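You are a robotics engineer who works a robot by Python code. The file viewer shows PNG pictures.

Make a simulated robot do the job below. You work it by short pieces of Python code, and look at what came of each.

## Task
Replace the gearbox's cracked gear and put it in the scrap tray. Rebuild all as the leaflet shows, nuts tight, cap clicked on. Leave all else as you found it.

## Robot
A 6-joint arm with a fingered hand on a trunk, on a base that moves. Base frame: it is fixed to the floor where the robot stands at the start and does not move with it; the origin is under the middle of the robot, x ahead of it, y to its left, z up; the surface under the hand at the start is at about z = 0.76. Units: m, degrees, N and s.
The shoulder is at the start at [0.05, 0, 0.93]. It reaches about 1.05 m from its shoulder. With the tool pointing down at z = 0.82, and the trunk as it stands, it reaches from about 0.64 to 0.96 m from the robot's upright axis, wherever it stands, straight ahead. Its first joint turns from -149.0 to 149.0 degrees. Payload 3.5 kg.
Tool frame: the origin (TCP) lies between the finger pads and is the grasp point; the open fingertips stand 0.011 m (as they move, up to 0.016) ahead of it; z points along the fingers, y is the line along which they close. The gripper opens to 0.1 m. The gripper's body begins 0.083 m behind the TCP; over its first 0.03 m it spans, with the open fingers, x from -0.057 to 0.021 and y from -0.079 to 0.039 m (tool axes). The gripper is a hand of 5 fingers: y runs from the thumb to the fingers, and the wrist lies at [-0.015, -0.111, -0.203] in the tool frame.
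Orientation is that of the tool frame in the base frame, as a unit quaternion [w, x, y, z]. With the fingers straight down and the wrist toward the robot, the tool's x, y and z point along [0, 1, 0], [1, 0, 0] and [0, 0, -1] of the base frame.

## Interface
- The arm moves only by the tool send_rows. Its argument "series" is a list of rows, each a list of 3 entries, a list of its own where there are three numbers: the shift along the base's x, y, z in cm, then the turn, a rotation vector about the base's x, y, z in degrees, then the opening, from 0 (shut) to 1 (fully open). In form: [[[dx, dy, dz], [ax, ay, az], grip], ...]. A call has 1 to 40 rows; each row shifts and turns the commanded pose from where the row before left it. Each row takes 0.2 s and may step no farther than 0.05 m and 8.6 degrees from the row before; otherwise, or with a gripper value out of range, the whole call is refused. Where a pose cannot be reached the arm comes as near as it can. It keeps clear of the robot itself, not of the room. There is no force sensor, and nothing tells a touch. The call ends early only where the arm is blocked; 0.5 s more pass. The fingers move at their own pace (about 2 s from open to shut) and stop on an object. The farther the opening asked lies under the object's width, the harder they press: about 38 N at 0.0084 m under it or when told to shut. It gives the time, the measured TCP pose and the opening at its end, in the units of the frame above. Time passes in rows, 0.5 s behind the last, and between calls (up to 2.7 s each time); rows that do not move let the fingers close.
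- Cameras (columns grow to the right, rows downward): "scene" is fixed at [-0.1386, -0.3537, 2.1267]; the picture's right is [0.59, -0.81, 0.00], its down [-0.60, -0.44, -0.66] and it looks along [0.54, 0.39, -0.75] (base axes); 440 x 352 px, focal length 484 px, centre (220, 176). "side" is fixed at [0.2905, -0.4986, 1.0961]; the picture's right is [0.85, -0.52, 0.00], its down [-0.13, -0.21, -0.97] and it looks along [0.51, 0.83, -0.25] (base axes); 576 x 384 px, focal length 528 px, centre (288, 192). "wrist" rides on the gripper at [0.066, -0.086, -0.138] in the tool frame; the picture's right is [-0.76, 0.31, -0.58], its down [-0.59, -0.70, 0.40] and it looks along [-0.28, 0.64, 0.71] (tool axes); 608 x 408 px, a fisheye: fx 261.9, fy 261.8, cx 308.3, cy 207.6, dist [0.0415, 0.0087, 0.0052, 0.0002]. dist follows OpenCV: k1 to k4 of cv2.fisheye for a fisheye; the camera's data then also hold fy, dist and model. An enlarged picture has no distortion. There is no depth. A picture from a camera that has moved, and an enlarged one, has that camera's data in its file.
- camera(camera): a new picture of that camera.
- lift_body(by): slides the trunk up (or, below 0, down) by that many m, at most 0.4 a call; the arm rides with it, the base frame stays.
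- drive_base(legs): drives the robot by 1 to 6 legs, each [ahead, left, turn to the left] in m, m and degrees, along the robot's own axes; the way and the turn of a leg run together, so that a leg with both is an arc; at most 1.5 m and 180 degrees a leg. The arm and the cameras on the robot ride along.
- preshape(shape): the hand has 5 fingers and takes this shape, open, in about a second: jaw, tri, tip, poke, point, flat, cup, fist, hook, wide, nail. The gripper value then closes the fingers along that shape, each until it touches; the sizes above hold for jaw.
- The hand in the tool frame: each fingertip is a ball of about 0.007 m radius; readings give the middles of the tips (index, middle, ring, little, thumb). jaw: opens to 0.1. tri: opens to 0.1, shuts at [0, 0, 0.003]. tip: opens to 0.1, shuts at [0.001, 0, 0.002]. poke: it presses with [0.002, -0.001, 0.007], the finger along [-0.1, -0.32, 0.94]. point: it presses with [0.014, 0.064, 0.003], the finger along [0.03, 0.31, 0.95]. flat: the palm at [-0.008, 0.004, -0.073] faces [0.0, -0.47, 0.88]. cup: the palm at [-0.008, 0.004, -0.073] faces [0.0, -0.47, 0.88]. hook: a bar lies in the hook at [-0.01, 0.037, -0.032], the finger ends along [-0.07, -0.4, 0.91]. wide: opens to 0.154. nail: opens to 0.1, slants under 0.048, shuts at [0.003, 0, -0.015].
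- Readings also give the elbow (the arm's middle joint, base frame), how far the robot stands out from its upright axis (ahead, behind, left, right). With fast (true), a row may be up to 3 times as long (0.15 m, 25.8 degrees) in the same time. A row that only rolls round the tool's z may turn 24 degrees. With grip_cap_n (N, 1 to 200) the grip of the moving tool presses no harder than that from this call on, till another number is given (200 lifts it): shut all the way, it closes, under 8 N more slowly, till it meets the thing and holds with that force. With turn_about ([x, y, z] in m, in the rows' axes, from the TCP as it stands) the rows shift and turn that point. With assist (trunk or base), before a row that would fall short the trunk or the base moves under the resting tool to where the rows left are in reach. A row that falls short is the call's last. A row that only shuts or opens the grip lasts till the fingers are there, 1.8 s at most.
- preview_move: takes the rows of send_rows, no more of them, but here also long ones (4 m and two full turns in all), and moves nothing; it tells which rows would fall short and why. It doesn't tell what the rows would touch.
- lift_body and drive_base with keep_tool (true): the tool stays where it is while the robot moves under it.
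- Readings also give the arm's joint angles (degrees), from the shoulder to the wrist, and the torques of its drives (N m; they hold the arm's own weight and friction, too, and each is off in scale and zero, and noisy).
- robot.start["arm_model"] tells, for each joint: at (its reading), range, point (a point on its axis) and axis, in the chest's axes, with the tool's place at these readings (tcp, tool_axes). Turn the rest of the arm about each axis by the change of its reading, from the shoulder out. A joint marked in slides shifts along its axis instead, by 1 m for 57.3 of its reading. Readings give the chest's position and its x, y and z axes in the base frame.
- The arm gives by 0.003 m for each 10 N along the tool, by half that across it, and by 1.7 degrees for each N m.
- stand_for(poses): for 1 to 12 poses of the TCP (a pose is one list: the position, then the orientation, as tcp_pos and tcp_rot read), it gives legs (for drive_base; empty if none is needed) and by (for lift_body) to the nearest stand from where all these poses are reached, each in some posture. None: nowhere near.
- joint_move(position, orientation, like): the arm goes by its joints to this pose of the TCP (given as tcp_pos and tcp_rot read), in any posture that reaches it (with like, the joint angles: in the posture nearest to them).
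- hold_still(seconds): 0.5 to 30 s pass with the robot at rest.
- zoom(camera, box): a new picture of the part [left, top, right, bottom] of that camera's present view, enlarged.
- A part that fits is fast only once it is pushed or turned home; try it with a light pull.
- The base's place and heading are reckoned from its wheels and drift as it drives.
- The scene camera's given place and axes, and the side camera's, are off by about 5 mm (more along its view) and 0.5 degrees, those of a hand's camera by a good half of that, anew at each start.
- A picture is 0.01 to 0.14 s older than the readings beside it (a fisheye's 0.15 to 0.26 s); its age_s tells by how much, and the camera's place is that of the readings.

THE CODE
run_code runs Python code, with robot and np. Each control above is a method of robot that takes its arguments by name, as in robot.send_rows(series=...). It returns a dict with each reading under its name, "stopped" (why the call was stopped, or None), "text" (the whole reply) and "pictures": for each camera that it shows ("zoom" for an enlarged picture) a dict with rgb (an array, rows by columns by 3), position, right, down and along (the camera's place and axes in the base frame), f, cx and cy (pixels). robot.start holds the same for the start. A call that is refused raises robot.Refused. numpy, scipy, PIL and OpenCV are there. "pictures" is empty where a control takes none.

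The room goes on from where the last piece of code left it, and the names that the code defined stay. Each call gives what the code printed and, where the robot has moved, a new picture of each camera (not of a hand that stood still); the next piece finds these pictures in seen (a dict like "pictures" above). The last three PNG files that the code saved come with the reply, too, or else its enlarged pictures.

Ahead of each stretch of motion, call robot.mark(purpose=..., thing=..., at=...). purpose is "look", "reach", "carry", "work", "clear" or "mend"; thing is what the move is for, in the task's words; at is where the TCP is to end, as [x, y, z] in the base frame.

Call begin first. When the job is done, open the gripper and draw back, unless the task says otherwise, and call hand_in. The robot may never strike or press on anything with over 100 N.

Request:
begin()

```text
The code runs in /workdir/runs/start0.
t: 0.0
tcp_pos: [0.7291, -0.1361, 0.9754]
tcp_rot: [0.0, 0.707, 0.707, 0.0]
width: 0.0999
shape: jaw
fingertips: [[0.0053, 0.0552, -0.0003], [-0.0106, 0.0568, 0.0032], [-0.0275, 0.0574, 0.0007], [-0.0425, 0.0526, -0.0209], [0.0001, -0.058, 0.003]]
joint angles: [15.0, 112.9, 0.0, 9.1, 9.2, -77.0, -14.1]
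joint torques: [0.57, 14.55, 1.28, 7.9, 0.24, 0.99, 0.02]
elbow: [0.5308, -0.1284, 1.1398]
trunk travel left (down, up): [-0.425, 0.285]
robot x, y, heading: [0.0021, 0.0008, 0.2]
stands out: [0.801, 0.31, 0.31, 0.31]
chest position: [-0.0011, -0.0001, 0.9288]
chest axes: [[1.0, 0.0, 0.0006], [0.0, 1.0, -0.0003], [-0.0006, 0.0003, 1.0]]
at 0 s; pictures: scene, wrist, side
```

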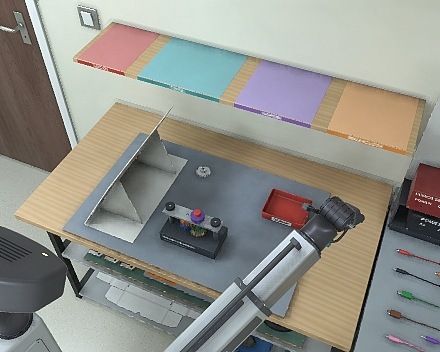

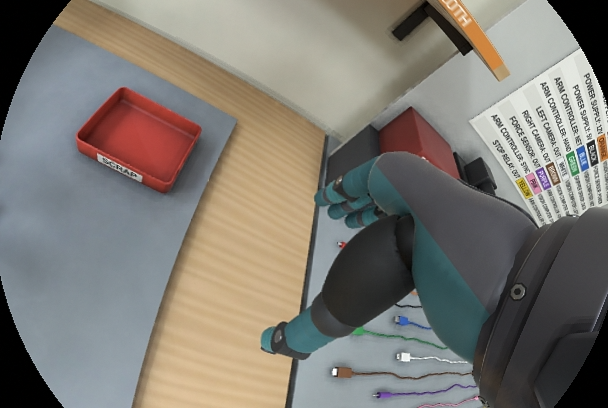

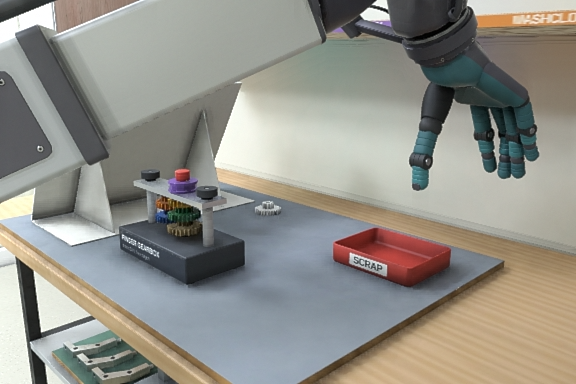

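```python
from PIL import Image
import json
def sv(p,name):
    Image.fromarray(p['rgb']).save(name)
print({k:v for k,v in robot.start.items() if k not in('pictures','text')})
r=robot.zoom(camera='side',box=[110,150,260,290]); sv(r['pictures']['zoom'],'a.png'); print({k:v for k,v in r['pictures']['zoom'].items() if k!='rgb'}, r['pictures']['zoom']['rgb'].shape)
r=robot.zoom(camera='scene',box=[150,185,240,265]); sv(r['pictures']['zoom'],'b.png')
r=robot.zoom(camera='scene',box=[70,95,230,255]); sv(r['pictures']['zoom'],'c.png')
```

```text
{'stopped': None, 't': 0.0, 'tcp_pos': [0.7291, -0.1361, 0.9754], 'tcp_rot': [0.0, 0.707, 0.707, 0.0], 'width': 0.0999, 'shape': 'jaw', 'fingertips': [[0.0053, 0.0552, -0.0003], [-0.0106, 0.0568, 0.0032], [-0.0275, 0.0574, 0.0007], [-0.0425, 0.0526, -0.0209], [0.0001, -0.058, 0.003]], 'joint angles': [15.0, 112.9, 0.0, 9.1, 9.2, -77.0, -14.1], 'joint torques': [0.57, 14.55, 1.28, 7.9, 0.24, 0.99, 0.02], 'elbow': [0.5308, -0.1284, 1.1398], 'trunk travel left (down, up)': [-0.425, 0.285], 'robot x, y, heading': [0.0021, 0.0008, 0.2], 'stands out': [0.801, 0.31, 0.31, 0.31], 'chest position': [-0.0011, -0.0001, 0.9288], 'chest axes': [[1.0, 0.0, 0.0006], [0.0, 1.0, -0.0003], [-0.0006, 0.0003, 1.0]], 'arm_model': {'at': [14.96, 112.91, 0.0, 9.13, 9.17, -77.01, -14.12], 'range': [[-147.0, 147.0], [38.0, 138.0], [0.0, 0.0], [0.0, 19.0], [-164.0, 164.0], [-115.0, 115.0], [-172.0, 172.0]], 'point': [[0.0505, -0.0003, -0.1297], [0.0505, -0.0003, 0.0003], [0.371, -0.086, 0.1402], [0.5307, -0.1287, 0.2099], [0.5307, -0.1287, 0.2099], [0.6197, -0.1525, 0.2488], [0.6588, -0.1525, 0.1968]], 'axis': [[-0.0006, 0.0003, -1.0], [-0.2582, -0.9661, -0.0002], [0.0, 0.0, 0.0], [0.8901, -0.238, 0.3887], [0.8901, -0.238, 0.3887], [-0.1951, -0.9697, -0.147],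 [0.6014, 0.0002, -0.799]], 'slides': [False, False, False, True, False, False, False], 'tcp': [0.7308, -0.1374, 0.0458], 'tool_axes': [[0.0001, 1.0, 0.0003], [1.0, -0.0001, -0.0005], [-0.0005, 0.0003, -1.0]]}}
{'position': array([ 0.2905, -0.4986,  1.0961]), 'right': array([ 0.8531, -0.5217,  0.    ]), 'down': array([-0.1295, -0.2117, -0.9687]), 'along': array([ 0.5054,  0.8264, -0.2482]), 'f': 1446.9, 'cx': 570.5, 'cy': 115.2, 'age_s': 0.071} (384, 576, 3)
at 0 s; pictures: a.png, b.png, c.png
```

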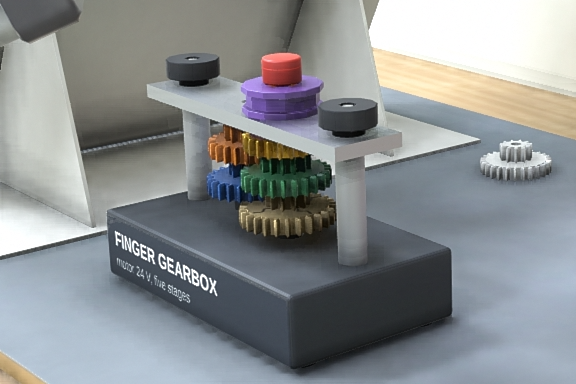

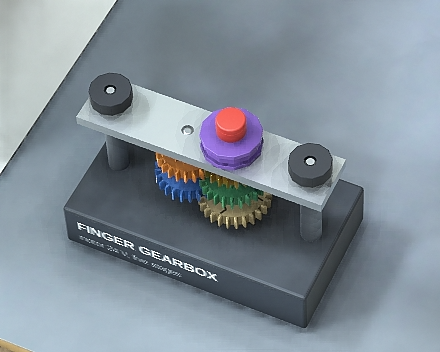

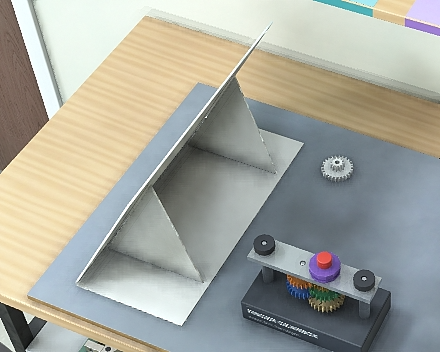

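```python
Z={}
def zm(cam,box,name=None,scale=2):
    r=robot.zoom(camera=cam,box=box); p=r['pictures']['zoom']
    if name:
        im=Image.fromarray(p['rgb']); im=im.resize((im.width*scale,im.height*scale),Image.BICUBIC); im.save(name)
    return p
Z['s1']=zm('side',[130,160,235,245],'a.png')
Z['c1']=zm('scene',[160,195,233,254],'b.png')
Z['s2']=zm('side',[0,60,300,260],'c.png')
for k in Z: print(k,{a:b for a,b in Z[k].items() if a!='rgb'})
```

```text
s1 {'position': array([ 0.2905, -0.4986,  1.0961]), 'right': array([ 0.8531, -0.5217,  0.    ]), 'down': array([-0.1295, -0.2117, -0.9687]), 'along': array([ 0.5054,  0.8264, -0.2482]), 'f': 2383.1, 'cx': 764.6, 'cy': 144.6, 'age_s': 0.071}
c1 {'position': array([-0.1386, -0.3537,  2.1267]), 'right': array([ 0.592 , -0.8059,  0.    ]), 'down': array([-0.6026, -0.4427, -0.664 ]), 'along': array([ 0.5351,  0.3931, -0.7477]), 'f': 2884.9, 'cx': 360.2, 'cy': -113.4, 'age_s': 0.062}
s2 {'position': array([ 0.2905, -0.4986,  1.0961]), 'right': array([ 0.8531, -0.5217,  0.    ]), 'down': array([-0.1295, -0.2117, -0.9687]), 'along': array([ 0.5054,  0.8264, -0.2482]), 'f': 1012.8, 'cx': 553.0, 'cy': 253.4, 'age_s': 0.071}
at 0 s; pictures: a.png, b.png, c.png
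```

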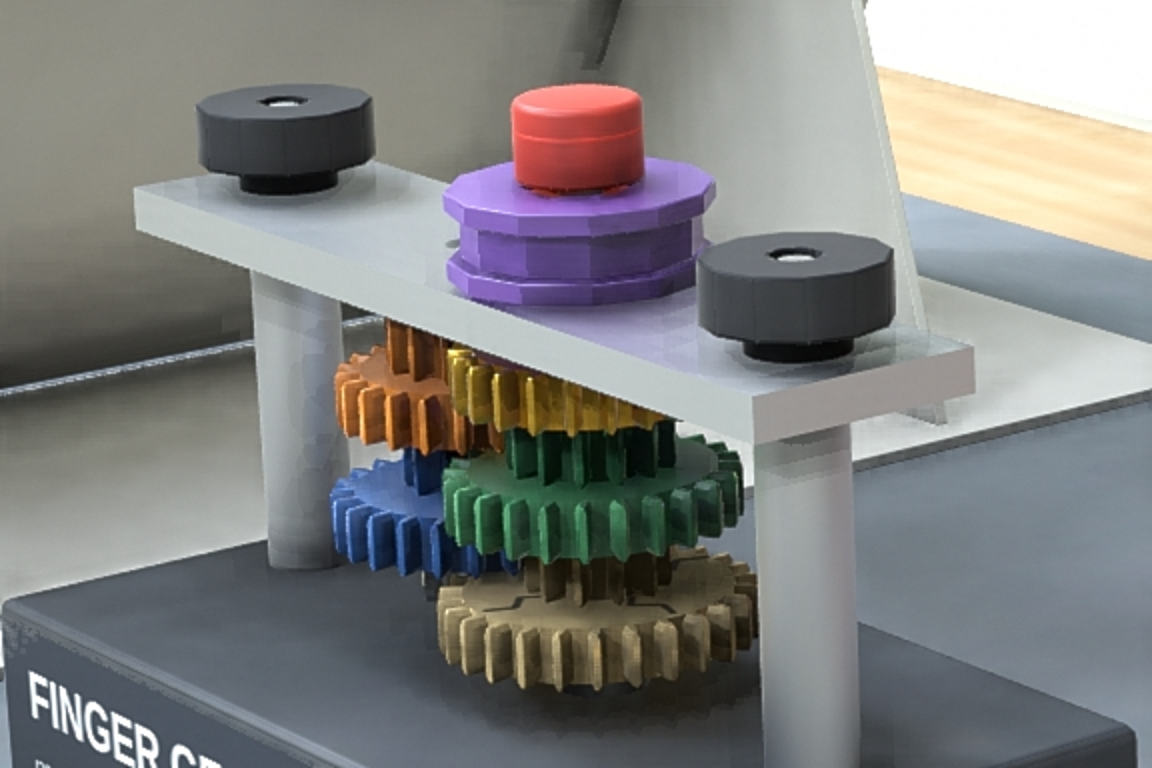

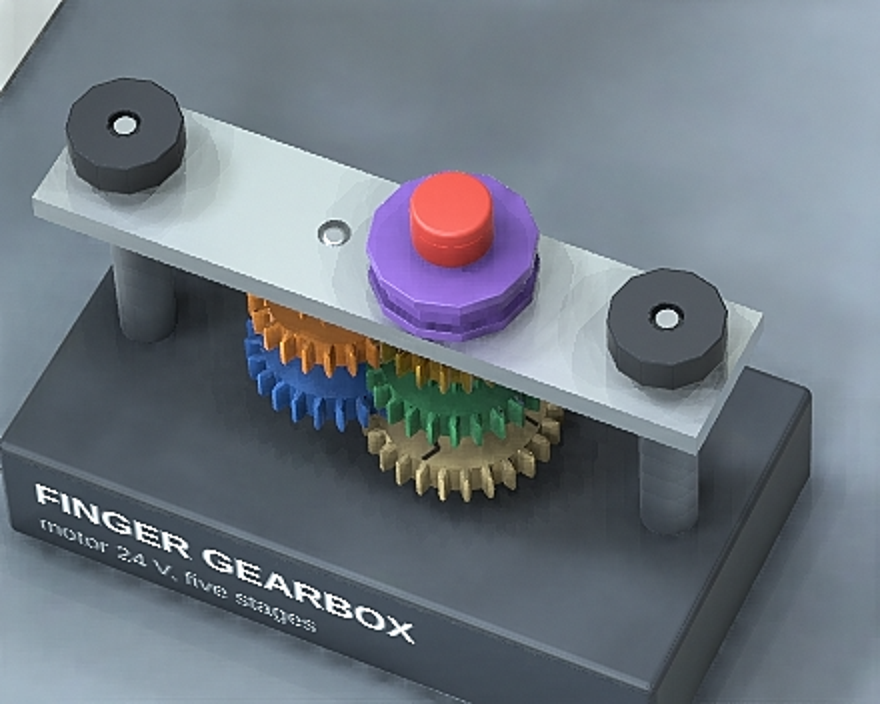

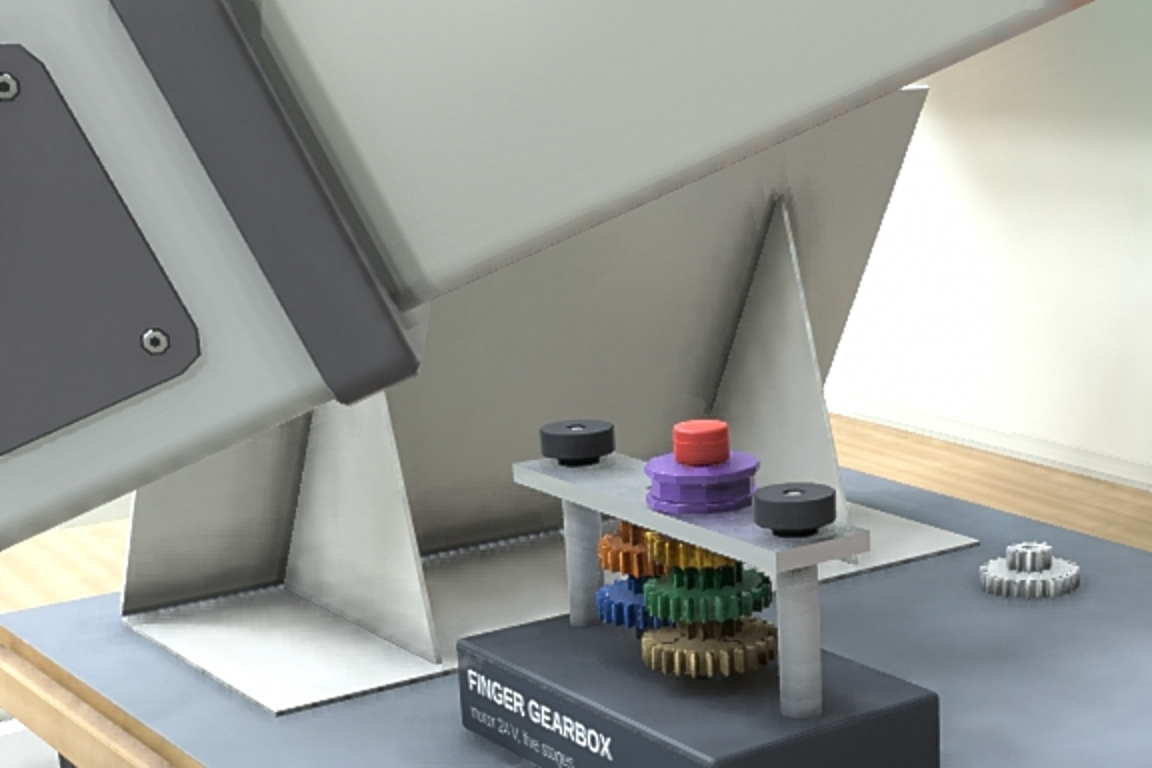

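```python
from scipy.spatial.transform import Rotation as Rot
import cv2
np.set_printoptions(precision=4,suppress=True)
def ray(p,u,v,s=1):
    # u,v in picture scaled by s
    u=(u+0.5)/s-0.5 if s!=1 else u; v=(v+0.5)/s-0.5 if s!=1 else v
    if 'dist' in p:
        K=np.array([[p['f'],0,p['cx']],[0,p.get('fy',p['f']),p['cy']],[0,0,1]],float)
        q=cv2.fisheye.undistortPoints(np.array([[[u,v]]],float),K,np.array(p['dist'],float))[0,0]
        x,y=q
    else:
        x=(u-p['cx'])/p['f']; y=(v-p['cy'])/p['f']
    d=np.array(p['right'])*x+np.array(p['down'])*y+np.array(p['along'])
    return np.array(p['position']),d/np.linalg.norm(d)
def tri(*rays):
    A=np.zeros((3,3));b=np.zeros(3)
    for o,d in rays:
        M=np.eye(3)-np.outer(d,d);A+=M;b+=M@o
    x=np.linalg.solve(A,b)
    return x,[round(float(np.linalg.norm(np.cross(x-o,d))),4) for o,d in rays]
def onz(r,z):
    o,d=r; return o+d*(z-o[2])/d[2]
def proj(p,X,s=1):
    v=np.array(X)-p['position']
    c=np.array([v@p['right'],v@p['down'],v@p['along']])
    if 'dist' in p:
        K=np.array([[p['f'],0,p['cx']],[0,p.get('fy',p['f']),p['cy']],[0,0,1]],float)
        q=cv2.fisheye.projectPoints(c.reshape(1,1,3),np.zeros(3),np.zeros(3),K,np.array(p['dist'],float))[0][0,0]
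    else:
        q=np.array([p['cx']+p['f']*c[0]/c[2],p['cy']+p['f']*c[1]/c[2]])
    return (q+0.5)*s-0.5
s1,c1=Z['s1'],Z['c1']
for n,a,b in [('nutL',(284,101),(125,124)),('nutR',(795,256),(666,318)),('cap',(577,100),(451,200)),('plate FL',(135,189),(33,198)),('plate FR',(753,399),(697,440)),('plate BR',(973,347),(763,315)),('base FL',(5,603),(2,441))]:
    print(n,*tri(ray(s1,*a,2),ray(c1,*b,2)))
S=robot.start['pictures']
print({k:v for k,v in S['wrist'].items() if k!='rgb'})
print('spare',tri(ray(S['side'],268,204),ray(S['scene'],204,169)))
s2=Z['s2']
print('spare',tri(ray(s2,1029,547,2),ray(S['scene'],204.5,169)))
print('leaf top far',tri(ray(s2,927,88,2),ray(S['scene'],173,105)))
print('leaf bottom near',tri(ray(s2,123,617,2),ray(S['scene'],85,225)))
print('foot near',tri(ray(s2,277,712,2),ray(S['scene'],132,242)))
print('foot far',tri(ray(s2,978,541,2),ray(S['scene'],188,160)))
Z['c2']=zm('scene',[70,95,230,255],'a.png')
Z['c3']=zm('scene',[250,170,330,235],'b.png')
Z['s3']=zm('side',[320,210,470,300],'c.png')
```

```text
nutL [0.5363 0.3377 0.9147] [0.0019, 0.0019]
nutR [0.5703 0.1833 0.9144] [0.0016, 0.0016]
cap [0.5582 0.2443 0.9298] [0.0013, 0.0013]
plate FL [0.5116 0.3504 0.8987] [0.0022, 0.0022]
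plate FR [0.553  0.1605 0.8989] [0.0017, 0.0017]
plate BR [0.5946 0.17   0.8993] [0.0013, 0.0013]
base FL [0.4811 0.3438 0.8271] [0.0022, 0.0022]
{'position': array([ 0.6423, -0.0705,  1.1141]), 'right': array([ 0.3064, -0.7575,  0.5765]), 'down': array([-0.7035, -0.5883, -0.3989]), 'along': array([ 0.6413, -0.2833, -0.7131]), 'f': 261.9, 'cx': 308.3, 'cy': 207.6, 'fy': 261.8, 'dist': array([0.0415, 0.0087, 0.0052, 0.0002]), 'model': 'fisheye', 'age_s': 0.169}
spare (array([0.7992, 0.4098, 0.8047]), [0.0011, 0.0011])
spare (array([0.7965, 0.4054, 0.8097]), [0.0012, 0.0012])
leaf top far (array([0.8075, 0.5415, 1.0415]), [0.0012, 0.0012])
leaf bottom near (array([0.3726, 0.5886, 0.7886]), [0.0039, 0.0039])
foot near (array([0.4163, 0.4139, 0.7852]), [0.0024, 0.0024])
foot far (array([0.8124, 0.4962, 0.7889]), [0.0001, 0.0001])
at 0 s; pictures: a.png, b.png, c.png
```

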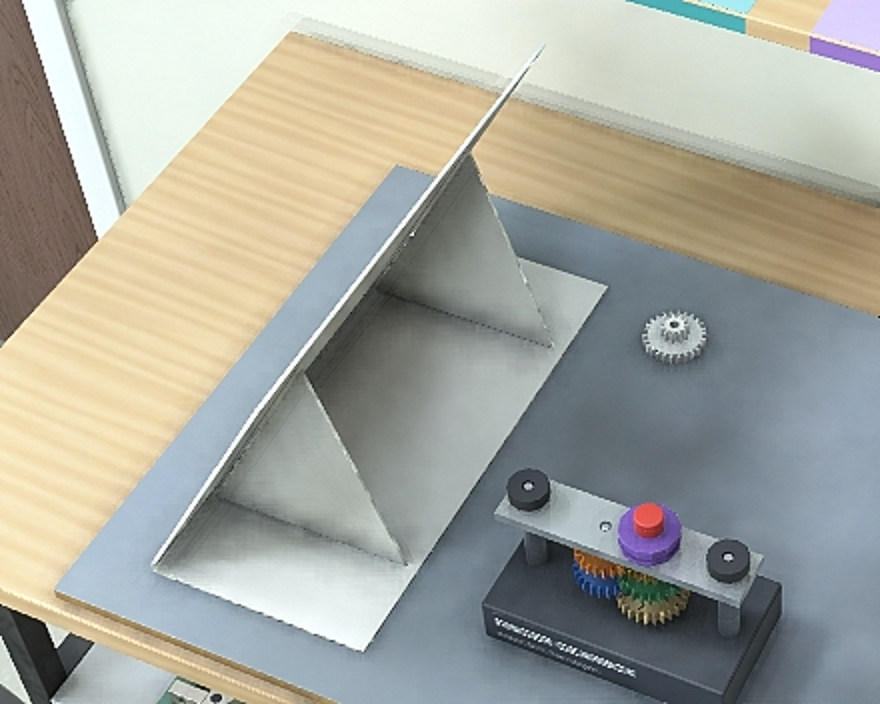

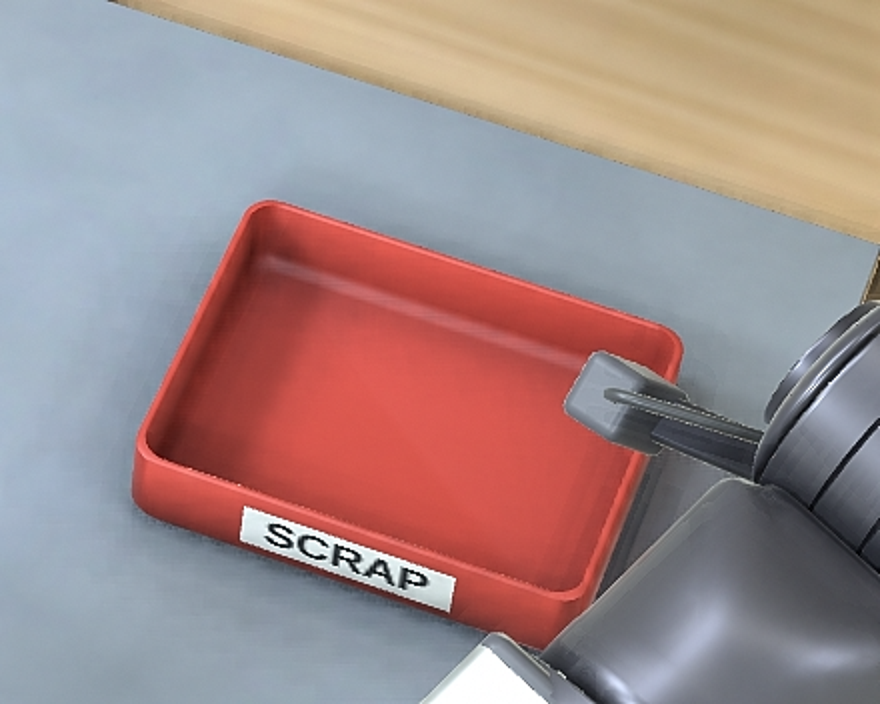

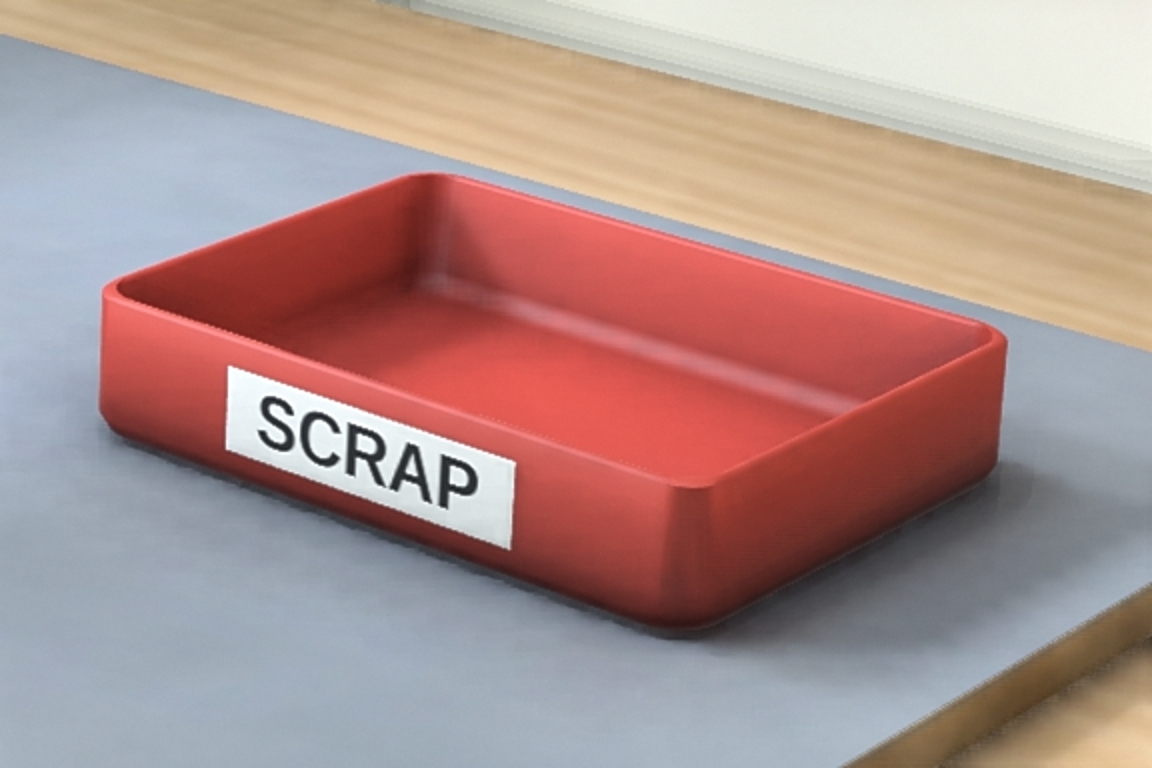

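```python
from scipy.optimize import least_squares
AM=robot.start['arm_model']
q0=np.array(AM['at']);P=np.array(AM['point']);AX=np.array(AM['axis']);RG=np.array(AM['range'])
T0=np.array(AM['tcp']);R0=np.array(AM['tool_axes']).T
def fk(q,pts=False):
    R=np.eye(3);t=np.zeros(3);out=[]
    for i in range(7):
        out.append(R@P[i]+t)
        d=q[i]-q0[i]
        if i==2: continue
        if AM['slides'][i]:
            t=t+R@AX[i]*d/57.3
        else:
            Ri=Rot.from_rotvec(AX[i]/np.linalg.norm(AX[i])*np.radians(d)).as_matrix()
            t=t+R@(P[i]-Ri@P[i]);R=R@Ri
    if pts: return R@T0+t,R@R0,out
    return R@T0+t,R@R0
idx=[0,1,3,4,5,6]
def ik(p,R,qi,chest=np.array([0,0,0.929]),hd=0):
    Rh=Rot.from_euler('z',hd,degrees=True).as_matrix()
    pc=Rh.T@(np.array(p)-chest);Rc=Rh.T@R
    def f(x):
        q=np.zeros(7);q[idx]=x
        a,b=fk(q)
        return np.r_[(a-pc)*10,Rot.from_matrix(b@Rc.T).as_rotvec()]
    x0=np.clip(np.array(qi)[idx],RG[idx,0]+1e-3,RG[idx,1]-1e-3)
    s=least_squares(f,x0,bounds=(RG[idx,0],RG[idx,1]))
    q=np.zeros(7);q[idx]=s.x
    return q,np.linalg.norm(s.fun)
RD=np.array([[0,1,0],[1,0,0],[0,0,-1.]]).T
def Ry(yaw): return Rot.from_euler('z',yaw,degrees=True).as_matrix()@RD
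for lift in (0,0.15,0.28):
  for rad in (0.66,0.72):
    print('lift',lift,'rad',rad)
    for sgn in (1,-1):
        q=q0.copy()
        for yaw in range(0,181,30):
            q,e=ik([rad,0,0.91],Ry(sgn*yaw),q,np.array([0,0,0.929+lift]))
            print('  ',sgn*yaw,np.round(q,0),round(e,3))
```

```text
lift 0 rad 0.66
   0 [  2. 110.   0.   3.   1. -73.  -2.] 0.0
   30 [  7. 109.   0.   4.  22. -79. -36.] 0.0
   60 [ 10. 108.   0.   7.  35. -93. -64.] 0.0
   90 [  10.  106.    0.   10.   39. -109.  -88.] 0.0
   120 [   8.  106.    0.   11.   35. -115. -112.] 0.187
   150 [   4.  108.    0.   10.   22. -115. -141.] 0.436
   180 [  -1.  109.    0.    9.    2. -115. -172.] 0.549
   0 [  2. 110.   0.   3.   1. -73.  -2.] 0.0
   -30 [ -5. 110.   0.   3. -21. -79.  33.] 0.0
   -60 [ -9. 109.   0.   6. -34. -93.  63.] 0.0
   -90 [ -11.  107.    0.    9.  -39. -110.   88.] 0.0
   -120 [ -10.  107.    0.    9.  -35. -115.  113.] 0.207
   -150 [  -7.  108.    0.    9.  -21. -115.  144.] 0.449
   -180 [  -2.  109.    0.    9.   -3. -115.  172.] 0.561
lift 0 rad 0.72
   0 [  1. 108.   0.   6.   1. -71.  -2.] 0.0
   30 [  7. 107.   0.   8.  22. -77. -36.] 0.0
   60 [  9. 106.   0.  10.  34. -91. -64.] 0.0
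   90 [   9.  105.    0.   14.   38. -107.  -88.] 0.0
   120 [   7.  105.    0.   15.   35. -115. -112.] 0.158
   150 [   4.  106.    0.   14.   22. -115. -141.] 0.406
   180 [  -1.  107.    0.   13.    3. -115. -172.] 0.52
   0 [  1. 108.   0.   6.   1. -71.  -2.] 0.0
   -30 [ -4. 108.   0.   7. -20. -77.  33.] 0.0
   -60 [ -8. 107.   0.   9. -34. -91.  63.] 0.0
   -90 [ -10.  105.    0.   12.  -39. -108.   88.] 0.0
   -120 [  -9.  105.    0.   13.  -35. -115.  113.] 0.177
   -150 [  -6.  106.    0.   13.  -21. -115.  144.] 0.419
   -180 [  -2.  107.    0.   13.   -3. -115.  172.] 0.532
lift 0.15 rad 0.66
   0 [  2.  94.   0.   1.   1. -57.  -2.] 0.0
   30 [  7.  94.   0.   3.  24. -65. -42.] 0.0
   60 [ 10.  93.   0.   6.  35. -81. -72.] 0.0
   90 [ 10.  93.   0.   9.  37. -98. -96.] 0.0
   120 [   7.   93.    0.   12.   31. -114. -120.] 0.0
   150 [   4.   94.    0.   11.   19. -115. -147.] 0.202
   180 [  -1.   95.    0.   10.    2. -115. -172.] 0.309
   0 [  2.  94.   0.   1.   1. -57.  -2.] 0.0
   -30 [ -5.  94.   0.   2. -23. -64.  39.] 0.0
   -60 [ -9.  94.   0.   4. -35. -81.  71.] 0.0
   -90 [-11.  93.   0.   7. -37. -99.  97.] 0.0
   -120 [  -9.   93.    0.   10.  -31. -115.  121.] 0.0
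   -150 [  -6.   94.    0.   10.  -18. -115.  149.] 0.213
   -180 [  -1.   95.    0.   10.   -2. -115.  172.] 0.33
lift 0.15 rad 0.72
   0 [  2.  93.   0.   5.   1. -56.  -2.] 0.0
   30 [  7.  93.   0.   6.  24. -64. -42.] 0.0
   60 [  9.  93.   0.   9.  35. -80. -71.] 0.0
   90 [  9.  93.   0.  12.  37. -98. -96.] 0.0
   120 [   7.   93.    0.   15.   32. -113. -119.] 0.0
   150 [   3.   94.    0.   15.   19. -115. -147.] 0.194
   180 [  -1.   94.    0.   14.    2. -115. -172.] 0.303
   0 [  2.  93.   0.   5.   1. -56.  -2.] 0.0
   -30 [ -4.  93.   0.   5. -22. -63.  39.] 0.0
   -60 [ -8.  93.   0.   7. -35. -80.  71.] 0.0
   -90 [-10.  93.   0.  11. -37. -98.  96.] 0.0
   -120 [  -8.   93.    0.   14.  -31. -114.  121.] 0.0
   -150 [  -6.   94.    0.   14.  -18. -115.  149.] 0.205
   -180 [  -1.   94.    0.   14.   -2. -115.  172.] 0.322
lift 0.28 rad 0.66
   0 [  2.  79.   0.   2.   1. -42.  -2.] 0.0
   30 [  7.  80.   0.   3.  28. -52. -49.] 0.0
   60 [ 10.  81.   0.   6.  37. -71. -80.] 0.0
   90 [  10.   81.    0.    9.   36.  -89. -103.] 0.0
   120 [   7.   82.    0.   12.   30. -105. -126.] 0.0
   150 [   3.   82.    0.   14.   17. -115. -151.] 0.005
   180 [  -1.   83.    0.   13.    2. -115. -172.] 0.136
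   0 [  2.  79.   0.   2.   1. -42.  -2.] 0.0
   -30 [ -5.  79.   0.   2. -26. -51.  47.] 0.0
   -60 [ -9.  80.   0.   4. -37. -70.  79.] 0.0
   -90 [-11.  81.   0.   8. -36. -89. 104.] 0.0
   -120 [  -9.   82.    0.   11.  -29. -105.  127.] 0.0
   -150 [  -6.   82.    0.   13.  -16. -115.  153.] 0.014
   -180 [  -1.   83.    0.   13.   -1. -115.  172.] 0.174
lift 0.28 rad 0.72
   0 [  2.  80.   0.   5.   1. -43.  -2.] 0.0
   30 [  7.  81.   0.   6.  27. -53. -48.] 0.0
   60 [  9.  81.   0.   9.  37. -71. -79.] 0.0
   90 [   9.   82.    0.   13.   36.  -89. -102.] 0.0
   120 [   7.   83.    0.   15.   30. -105. -125.] 0.0
   150 [   3.   83.    0.   17.   18. -115. -150.] 0.014
   180 [  -1.   83.    0.   17.    2. -115. -172.] 0.144
   0 [  2.  80.   0.   5.   1. -43.  -2.] 0.0
   -30 [ -4.  80.   0.   5. -26. -51.  45.] 0.0
   -60 [ -8.  81.   0.   8. -37. -70.  78.] 0.0
   -90 [-10.  82.   0.  11. -36. -89. 103.] 0.0
   -120 [  -8.   82.    0.   14.  -29. -105.  126.] 0.0
   -150 [  -5.   83.    0.   16.  -16. -115.  152.] 0.023
   -180 [  -1.   83.    0.   16.   -1. -115.  172.] 0.178
at 0 s; pictures: none, as the robot has not moved
```

```python
print('shelf',tri(ray(S['side'],512,19),ray(S['scene'],348,138)))
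c3,s3=Z['c3'],Z['s3']
for n,a,b in [('label TL',(228,366),(243,506)),('label TR',(516,461),(456,575)),('rim BL',(428,173),(265,201)),('rim BR',(1003,333),(680,335)),('rim FL',(104,290),(138,452)),('rim FR',(690,486),(573,600))]:
    print(n,*tri(ray(s3,*a,2),ray(c3,*b,2)))
print('mat BR',tri(ray(S['side'],504,262),ray(S['scene'],331,193)))
c2=Z['c2']
for n,a in [('gusset far tip',(553,346)),('gusset near tip',(407,565)),('mat FL',(57,594)),('mat BL',(397,166))]:
    print(n,onz(ray(c2,*a,2),0.788))
for u in [(290,318),(331,193)]: print(onz(ray(S['scene'],*u),0.788))
W0=S['wrist']; Rt0=Rot.from_quat([0.707,0.707,0,0]).as_matrix()
CAMP=np.array([0.066,-0.086,-0.138]); CAMR=Rt0.T@np.array([W0['right'],W0['down'],W0['along']]).T
def wcam(p,R):
    c=dict(W0); c['position']=np.array(p)+R@CAMP; M=R@CAMR; c['right'],c['down'],c['along']=M.T; return c
L=np.array([[0.8075,0.5415,1.0415],[0.411,0.459,1.0415],[0.3726,0.5886,0.7886],[0.769,0.671,0.7886]])
for p,yaw in [((0.53,0.66,1.13),-35),((0.52,0.68,1.12),-50),((0.50,0.66,1.15),-55),((0.55,0.70,1.10),-50)]:
    c=wcam(p,Ry(yaw)); print(p,yaw,c['position'],[proj(c,x).round() for x in L], ik(p,Ry(yaw),q0,np.array([-0.11,0.12,1.129])))
```

```text
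shelf (array([ 0.9031, -0.0484,  1.1438]), [0.0031, 0.0031])
label TL [0.7575 0.0875 0.8119] [0.0002, 0.0002]
label TR [0.7727 0.0204 0.8125] [0.001, 0.001]
rim BL [0.8609 0.1467 0.8178] [0.0021, 0.0021]
rim BR [0.8914 0.0105 0.8179] [0.0026, 0.0026]
rim FL [0.753  0.1234 0.8171] [0.0004, 0.0004]
rim FR [ 0.7817 -0.0148  0.8182] [0.0012, 0.0012]
mat BR (array([ 0.9882, -0.0162,  0.785 ]), [0.0042, 0.0042])
gusset far tip [0.7315 0.4906 0.788 ]
gusset near tip [0.4893 0.4356 0.788 ]
mat FL [0.3103 0.6331 0.788 ]
mat BL [0.8173 0.7473 0.788 ]
[ 0.4917 -0.1457  0.788 ]
[ 0.9896 -0.0194  0.788 ]
(0.53, 0.66, 1.13) -35 [0.4974 0.7634 1.268 ] [array([302., 100.]), array([402., 349.]), array([245., 384.]), array([184., 183.])] (array([-50.4086, 104.8575,   0.    ,  18.0287, -37.4502, -99.0816,
        77.3537]), np.float64(1.709877404470475e-10))
(0.52, 0.68, 1.12) -50 [0.5153 0.7883 1.258 ] [array([271.,  70.]), array([412., 294.]), array([270., 359.]), array([163., 177.])] (array([ -52.1505,  103.7011,    0.    ,   19.    ,  -38.1433, -104.4036,
         91.8244]), np.float64(0.07258107777019258))
(0.5, 0.66, 1.15) -55 [0.5047 0.7683 1.288 ] [array([232.,  67.]), array([383., 279.]), array([254., 348.]), array([139., 179.])] (array([ -52.2799,  105.9708,    0.    ,   19.    ,  -38.5891, -111.3638,
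         94.1529]), np.float64(0.03227737972101778))
(0.55, 0.7, 1.1) -50 [0.5453 0.8083 1.238 ] [array([294.,  76.]), array([436., 304.]), array([290., 368.]), array([178., 184.])] (array([-51.4326, 101.9693,   0.    ,  19.    , -37.6968, -96.5896,
        93.2265]), np.float64(0.18797033164825805))
at 0 s; pictures: none, as the robot has not moved
```

```python
for p,yaw in [((0.40,0.60,1.14),-45),((0.42,0.62,1.14),-55),((0.42,0.60,1.16),-55),((0.44,0.62,1.15),-62),((0.38,0.62,1.14),-50)]:
    c=wcam(p,Ry(yaw)); d=c['position']-L.mean(0); print(p,yaw,c['position'],d@[-0.18,0.865,0.47]/np.linalg.norm(d),[proj(c,x).round() for x in L], ik(p,Ry(yaw),q0,np.array([-0.11,0.12,1.149])))
for p,yaw in [((0.797,0.406,0.795),17),((0.797,0.406,0.90),17),((0.536,0.338,0.91),18),((0.57,0.183,0.91),5),((0.57,0.183,0.97),5),((0.56,0.244,0.84),12),((0.82,0.066,0.81),0),((0.58,0.05,0.795),0)]:
    print(p,ik(p,Ry(yaw),q0,np.array([-0.10,0.12,1.149])))
```

```text
(0.4, 0.6, 1.14) -45 [0.3859 0.7075 1.278 ] 0.7510594004884527 [array([225.,  33.]), array([341., 247.]), array([203., 318.]), array([131., 134.])] (array([ -55.9958,  106.3199,    0.    ,   11.993 ,  -38.8632, -109.5264,
         88.5987]), np.float64(1.2256074878883912e-11))
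(0.42, 0.62, 1.14) -55 [0.4247 0.7283 1.278 ] 0.7926180562117264 [array([199.,  31.]), array([348., 239.]), array([219., 321.]), array([113., 147.])] (array([ -55.332 ,  105.2867,    0.    ,   14.5942,  -38.3158, -114.3266,
         96.8643]), np.float64(8.158377810691981e-13))
(0.42, 0.6, 1.16) -55 [0.4247 0.7083 1.298 ] 0.7565941865060183 [array([184.,  39.]), array([330., 248.]), array([207., 326.]), array([103., 154.])] (array([ -54.4028,  107.1728,    0.    ,   13.9619,  -38.9098, -115.    ,
         94.7997]), np.float64(0.004307577365889358))
(0.44, 0.62, 1.15) -62 [0.4579 0.7269 1.288 ] 0.793228330570543 [array([173.,  38.]), array([344., 240.]), array([225., 327.]), array([ 96., 165.])] (array([ -53.8872,  105.7523,    0.    ,   15.4755,  -37.737 , -115.    ,
        101.2451]), np.float64(0.05286097691574423))
(0.38, 0.62, 1.14) -50 [0.3753 0.7283 1.278 ] 0.7750037506388981 [array([214.,  23.]), array([341., 221.]), array([210., 303.]), array([125., 128.])] (array([ -58.262 ,  105.9605,    0.    ,   12.855 ,  -38.6402, -113.6162,
         94.6951]), np.float64(4.334430506109432e-13))
(0.797, 0.406, 0.795) (array([-17.8266,  79.0783,   0.    ,  18.1359,  -0.7755, -42.054 ,
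         1.2201]), np.float64(9.229593684264366e-09))
(0.797, 0.406, 0.9) (array([-17.8307,  86.639 ,   0.    ,  17.3831,  -0.6852, -49.6141,
         1.091 ]), np.float64(2.3533942068156324e-09))
(0.536, 0.338, 0.91) (array([-19.3076,  85.9809,   0.    ,   1.9723,  -1.073 , -48.9638,
         1.732 ]), np.float64(2.036440887714522e-14))
(0.57, 0.183, 0.91) (array([ -4.3366,  85.9733,   0.    ,   1.8721,   0.5077, -48.9414,
        -0.8753]), np.float64(2.286910072468601e-11))
(0.57, 0.183, 0.97) (array([ -4.3394,  92.6855,   0.    ,   1.8295,   0.4617, -55.6533,
        -0.8005]), np.float64(4.684803470665515e-12))
(0.56, 0.244, 0.84) (array([ -9.7406,  78.2848,   0.    ,   2.4101,   2.0316, -41.2916,
        -3.3448]), np.float64(3.770711229671305e-15))
(0.82, 0.066, 0.81) (array([  5.1773,  79.8863,   0.    ,  16.8121,   4.5446, -43.052 ,
        -7.471 ]), np.float64(4.132488267331677e-12))
(0.58, 0.05, 0.795) (array([  9.2847,  73.9657,   0.    ,   3.807 ,   9.1295, -37.6437,
       -14.6964]), np.float64(5.157457906200231e-12))
at 0 s; pictures: none, as the robot has not moved
```

```python
LOG=[]
def q2R(q): return Rot.from_quat([q[1],q[2],q[3],q[0]]).as_matrix()
def R2q(R):
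    x=Rot.from_matrix(R).as_quat(); return [float(x[3]),float(x[0]),float(x[1]),float(x[2])]
class St: pass
st=St(); st.g=1.0
def yawof(R): 
    return np.degrees(np.arctan2(R[1,1],R[0,1]))
def upd(r,sync=False,show=True):
    st.r=r; st.mp=np.array(r['tcp_pos']); st.mR=q2R(r['tcp_rot']); st.q=np.array(r['joint angles'])
    if sync: st.p=st.mp.copy(); st.R=st.mR.copy()
    LOG.append(r)
    if show:
        print('t',r['t'],'stopped',r['stopped'],'tcp',st.mp,'yaw %.1f'%yawof(st.mR),'z',st.mR[:,2],'w',r['width'],'| err mm',np.round((st.mp-st.p)*1000,1),'rot',np.round(np.degrees(Rot.from_matrix(st.mR@st.R.T).as_rotvec()),2),'\n   tq',r['joint torques'],'q',r['joint angles'])
    return r
robot.mark(purpose='look',thing='leaflet',at=[0.41,0.62,1.14])
upd(robot.drive_base(legs=[[-0.10,0.12,0]]),True)
upd(robot.lift_body(by=0.22),True)
print(st.r['text'])
```

```text
t 1.7 stopped None tcp [ 0.631  -0.019   0.9781] yaw -0.2 z [ 0.0028 -0.0028 -1.    ] w 0.0999 | err mm [0. 0. 0.] rot [0. 0. 0.] 
   tq [0.75, 14.76, 1.21, 7.59, 0.28, 0.97, 0.01] q [15.0, 112.9, 0.0, 9.1, 9.2, -77.0, -14.1]
t 5.0 stopped None tcp [ 0.6317 -0.0197  1.1953] yaw -0.2 z [ 0.0028 -0.     -1.    ] w 0.0999 | err mm [0. 0. 0.] rot [0. 0. 0.] 
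   tq [0.52, 14.24, 1.33, 7.56, 0.2, 1.03, 0.03] q [15.0, 113.0, 0.0, 9.2, 9.2, -77.1, -14.1]
t: 5.0
tcp_pos: [0.6317, -0.0197, 1.1953]
tcp_rot: [0.001, 0.708, 0.706, 0.001]
width: 0.0999
shape: jaw
fingertips: [[0.0053, 0.0552, -0.0003], [-0.0106, 0.0568, 0.0032], [-0.0275, 0.0574, 0.0007], [-0.0425, 0.0526, -0.0209], [0.0001, -0.058, 0.003]]
joint angles: [15.0, 113.0, 0.0, 9.2, 9.2, -77.1, -14.1]
joint torques: [0.52, 14.24, 1.33, 7.56, 0.2, 1.03, 0.03]
elbow: [0.4299, -0.0103, 1.36]
trunk travel left (down, up): [-0.645, 0.065]
robot x, y, heading: [-0.095, 0.1218, -0.2]
stands out: [0.801, 0.342, 0.31, 0.31]
chest position: [-0.0988, 0.1193, 1.1477]
chest axes: [[1.0, -0.0027, 0.0006], [0.0027, 1.0, -0.0003], [-0.0006, 0.0003, 1.0]]
at 5 s; pictures: scene, wrist, side
```

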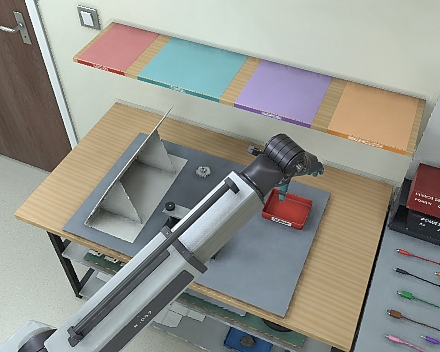

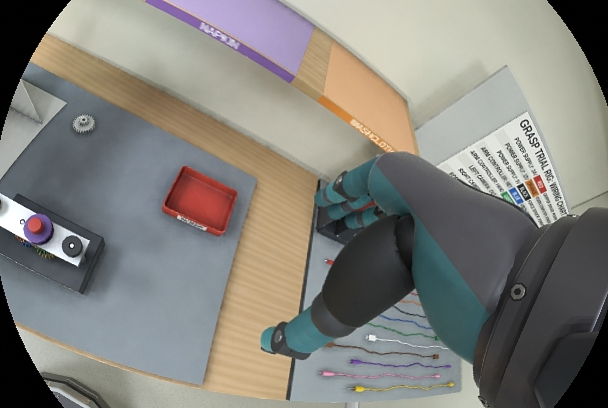

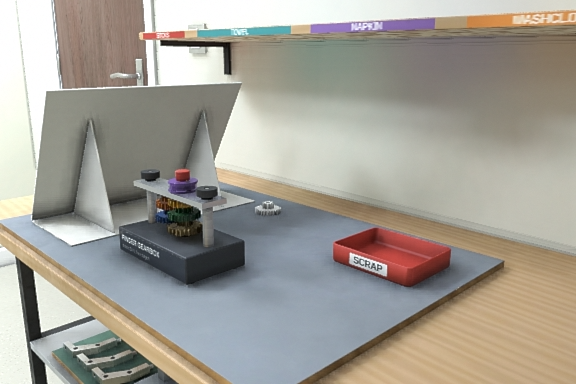

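```python
from scipy.spatial.transform import Slerp
from scipy.interpolate import PchipInterpolator
CH=np.array([-0.0988,0.1193,1.1477])
PIC={}
PIC['p0']={'full':seen['wrist'],'tcp':st.mp.copy(),'R':st.mR.copy(),'z':zm('wrist',[0,170,130,300])}
def rows_from(poses):
    rows=[];p,R=st.p.copy(),st.R.copy()
    for (p2,R2,g) in poses:
        d=(np.array(p2)-p)*100; a=np.degrees(Rot.from_matrix(R2@R.T).as_rotvec())
        rows.append([[float(x) for x in d],[float(x) for x in a],float(np.clip(g,0,1))]); p,R=np.array(p2,float),R2
    return rows
def send(poses,show=True,**kw):
    r=None
    for i in range(0,len(poses),40):
        ch=poses[i:i+40]
        r=robot.send_rows(series=rows_from(ch),**kw)
        st.p,st.R,st.g=np.array(ch[-1][0],float),ch[-1][1],ch[-1][2]
        upd(r,show=show)
        if r['stopped']:
            print('STOPPED',r['text']); break
    return r
def path(wps,v=0.035,w=6.5,nmin=1,ease=True):
    # wps: list of (p,R,g); smooth path from the commanded pose through them
    W=[(st.p,st.R,st.g)]+[(np.array(p,float),R,g) for p,R,g in wps]
    s=[0]
    for a,b in zip(W[:-1],W[1:]):
        ang=np.degrees(Rot.from_matrix(b[1]@a[1].T).magnitude())
        s.append(s[-1]+max(np.linalg.norm(b[0]-a[0])/v,ang/w,1e-3))
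    s=np.array(s)
    fp=PchipInterpolator(s,np.array([x[0] for x in W])) if len(W)>2 else (lambda t: W[0][0]+(W[1][0]-W[0][0])*t/s[-1])
    fr=Slerp(s,Rot.from_matrix(np.array([x[1] for x in W])))
    n=max(nmin,int(np.ceil(s[-1]))+(2 if ease and s[-1]>2 else 0))
    while True:
        wt=np.ones(n)
        if ease and n>=4: wt[0]=wt[-1]=0.35; wt[1]=wt[-2]=0.75
        ts=np.clip(np.cumsum(wt)/wt.sum()*s[-1],0,s[-1])
        out=[(np.array(fp(t)),fr(t).as_matrix(),float(np.interp(t,s,[x[2] for x in W]))) for t in ts]
        rr=rows_from(out)
        if all(np.linalg.norm(x[0])<4.9 and np.linalg.norm(x[1])<8.5 for x in rr): return out
        n+=1
def go(wps,v=0.035,w=6.5,nmin=1,ease=True,**kw): return send(path(wps,v,w,nmin,ease),**kw)
def pv(poses):
    r=robot.preview_move(series=rows_from(poses[:40])); print(r['text'])
ps=path([((0.60,0.31,1.18),Ry(-20),1),((0.41,0.62,1.14),Ry(-47),1)],v=0.042)
print(len(ps)); pv(ps)
```

```text
19
every row is in reach
fingertips at the last pose, as now bent (base frame): [[0.452, 0.583, 1.141], [0.441, 0.57, 1.137], [0.428, 0.558, 1.141], [0.415, 0.551, 1.162], [0.37, 0.662, 1.138]]
at 5 s; pictures: scene, wrist, side, 014_zoom.png
```

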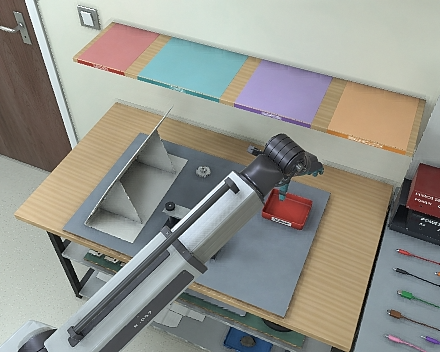

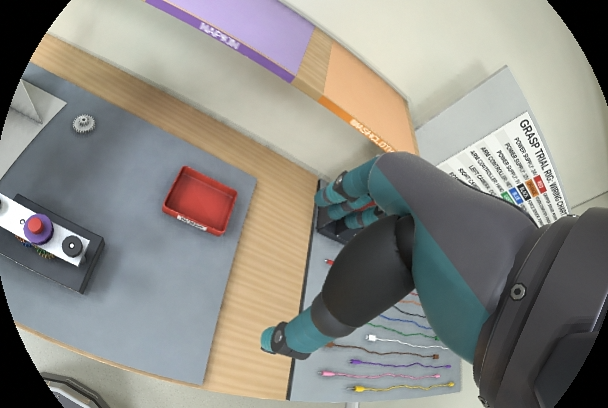

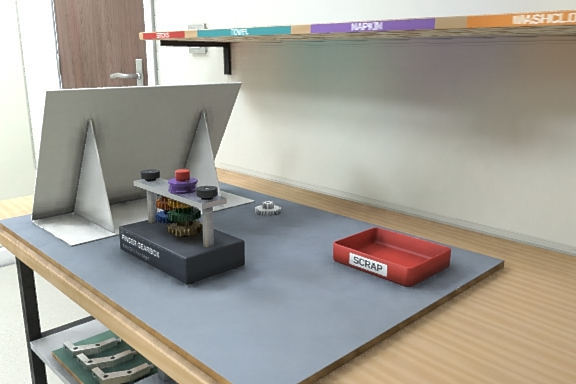

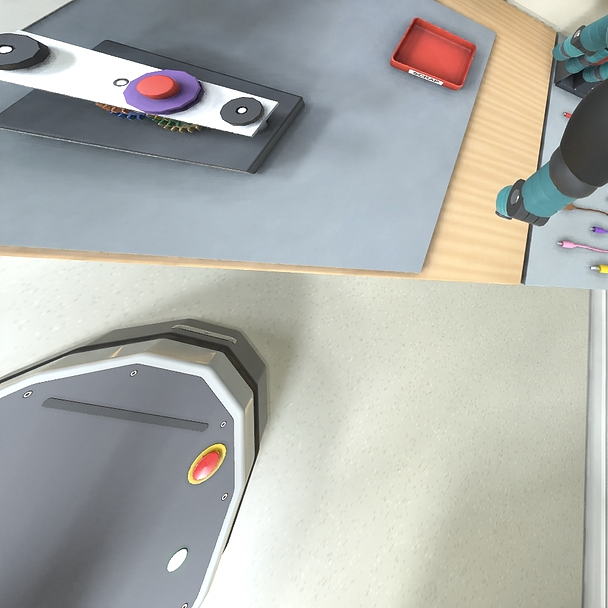

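```python
r=send(ps)
p=zm('wrist',[110,20,360,330],'a.png')
```

```text
t 9.8 stopped None tcp [0.4093 0.619  1.1418] yaw -46.7 z [ 0.0004  0.0045 -1.    ] w 0.0999 | err mm [-0.7 -1.   1.8] rot [ 0.26 -0.02  0.33] 
   tq [1.08, 16.19, 1.3, 4.76, -0.54, -0.06, -0.01] q [-56.9, 106.2, 0.0, 13.0, -38.4, -110.8, 90.9]
at 10 s; pictures: scene, wrist, side, a.png
```

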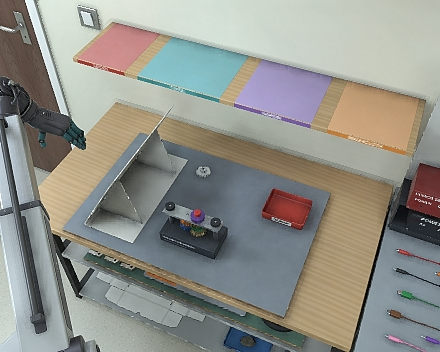

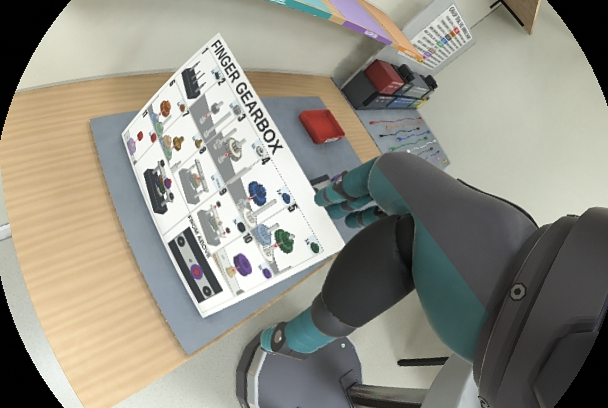

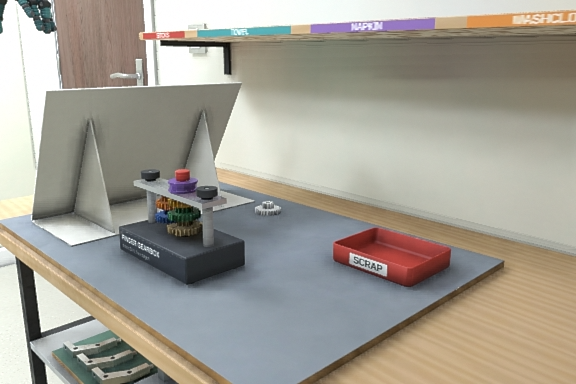

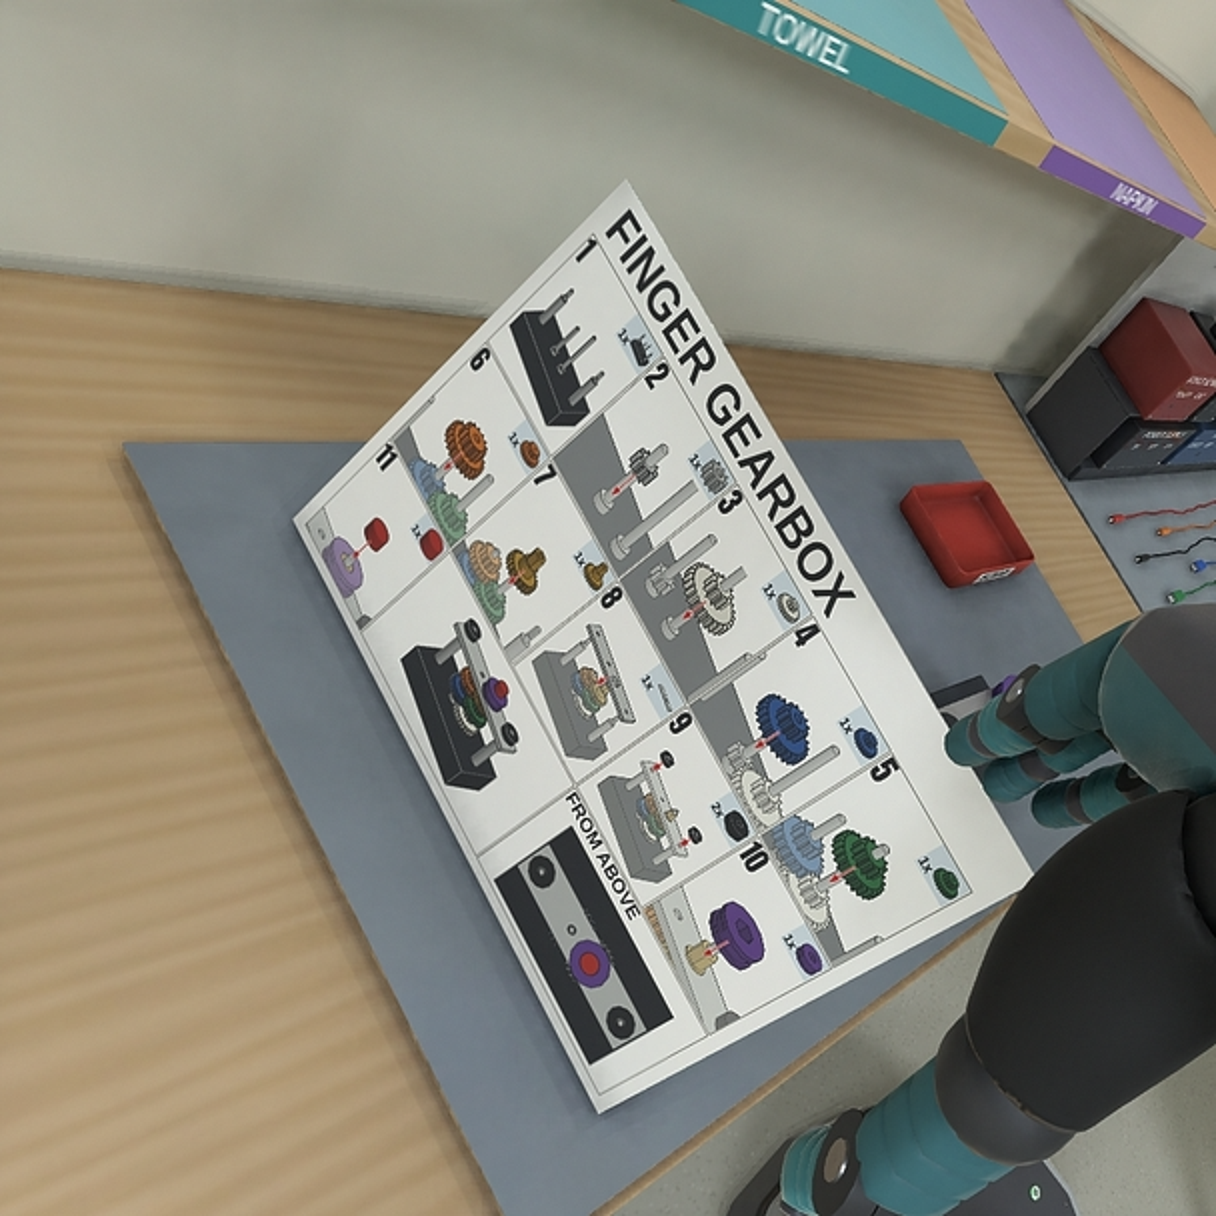

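```python
pz=p
cs=[(627,180),(1032,877),(600,1113),(293,517)]
rs=[ray(pz,*c,2) for c in cs]
# homography from sheet coordinates to directions
Wd,Ht=2400,1700
def camxy(pp,d): return np.array([pp['cx']+pp['f']*(d@pp['right'])/(d@pp['along']),pp['cy']+pp['f']*(d@pp['down'])/(d@pp['along'])])
dst=np.float32([[0,0],[Wd,0],[Wd,Ht],[0,Ht]])
acc=np.zeros((Ht,Wd,3));wsum=np.zeros((Ht,Wd))
full=seen['wrist']
H0=cv2.getPerspectiveTransform(dst,np.float32([camxy(pz,d) for o,d in rs]))
for i in range(5):
  for j in range(3):
    u=np.array([(i+0.5)*Wd/5,(0.12+(j+0.5)*0.88/3)*Ht,1]);a=H0@u;a=a[:2]/a[2]
    o,d=ray(pz,*a); c=proj(full,o+d*0.4)
    t=zm('wrist',[int(c[0]-40),int(c[1]-40),int(c[0]+40),int(c[1]+40)])
    H=cv2.getPerspectiveTransform(np.float32([camxy(t,d) for o,d in rs]),dst)
    im=cv2.warpPerspective(t['rgb'].astype(np.float32),H,(Wd,Ht),flags=cv2.INTER_CUBIC)
    m=np.zeros(t['rgb'].shape[:2],np.float32);m[4:-4,4:-4]=1
    m=cv2.distanceTransform(m.astype(np.uint8),cv2.DIST_L2,3)**3
    m=cv2.warpPerspective(m,H,(Wd,Ht))
    acc+=im*m[...,None];wsum+=m
leaf=np.clip(acc/np.maximum(wsum,1e-6)[...,None],0,255).astype(np.uint8)
Image.fromarray(leaf[200:780]).resize((2000,483)).save('a.png');Image.fromarray(leaf[680:1220]).resize((2000,450)).save('b.png');Image.fromarray(leaf[1120:]).resize((2000,483)).save('c.png')
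```

```text
at 10 s; pictures: a.png, b.png, c.png
```

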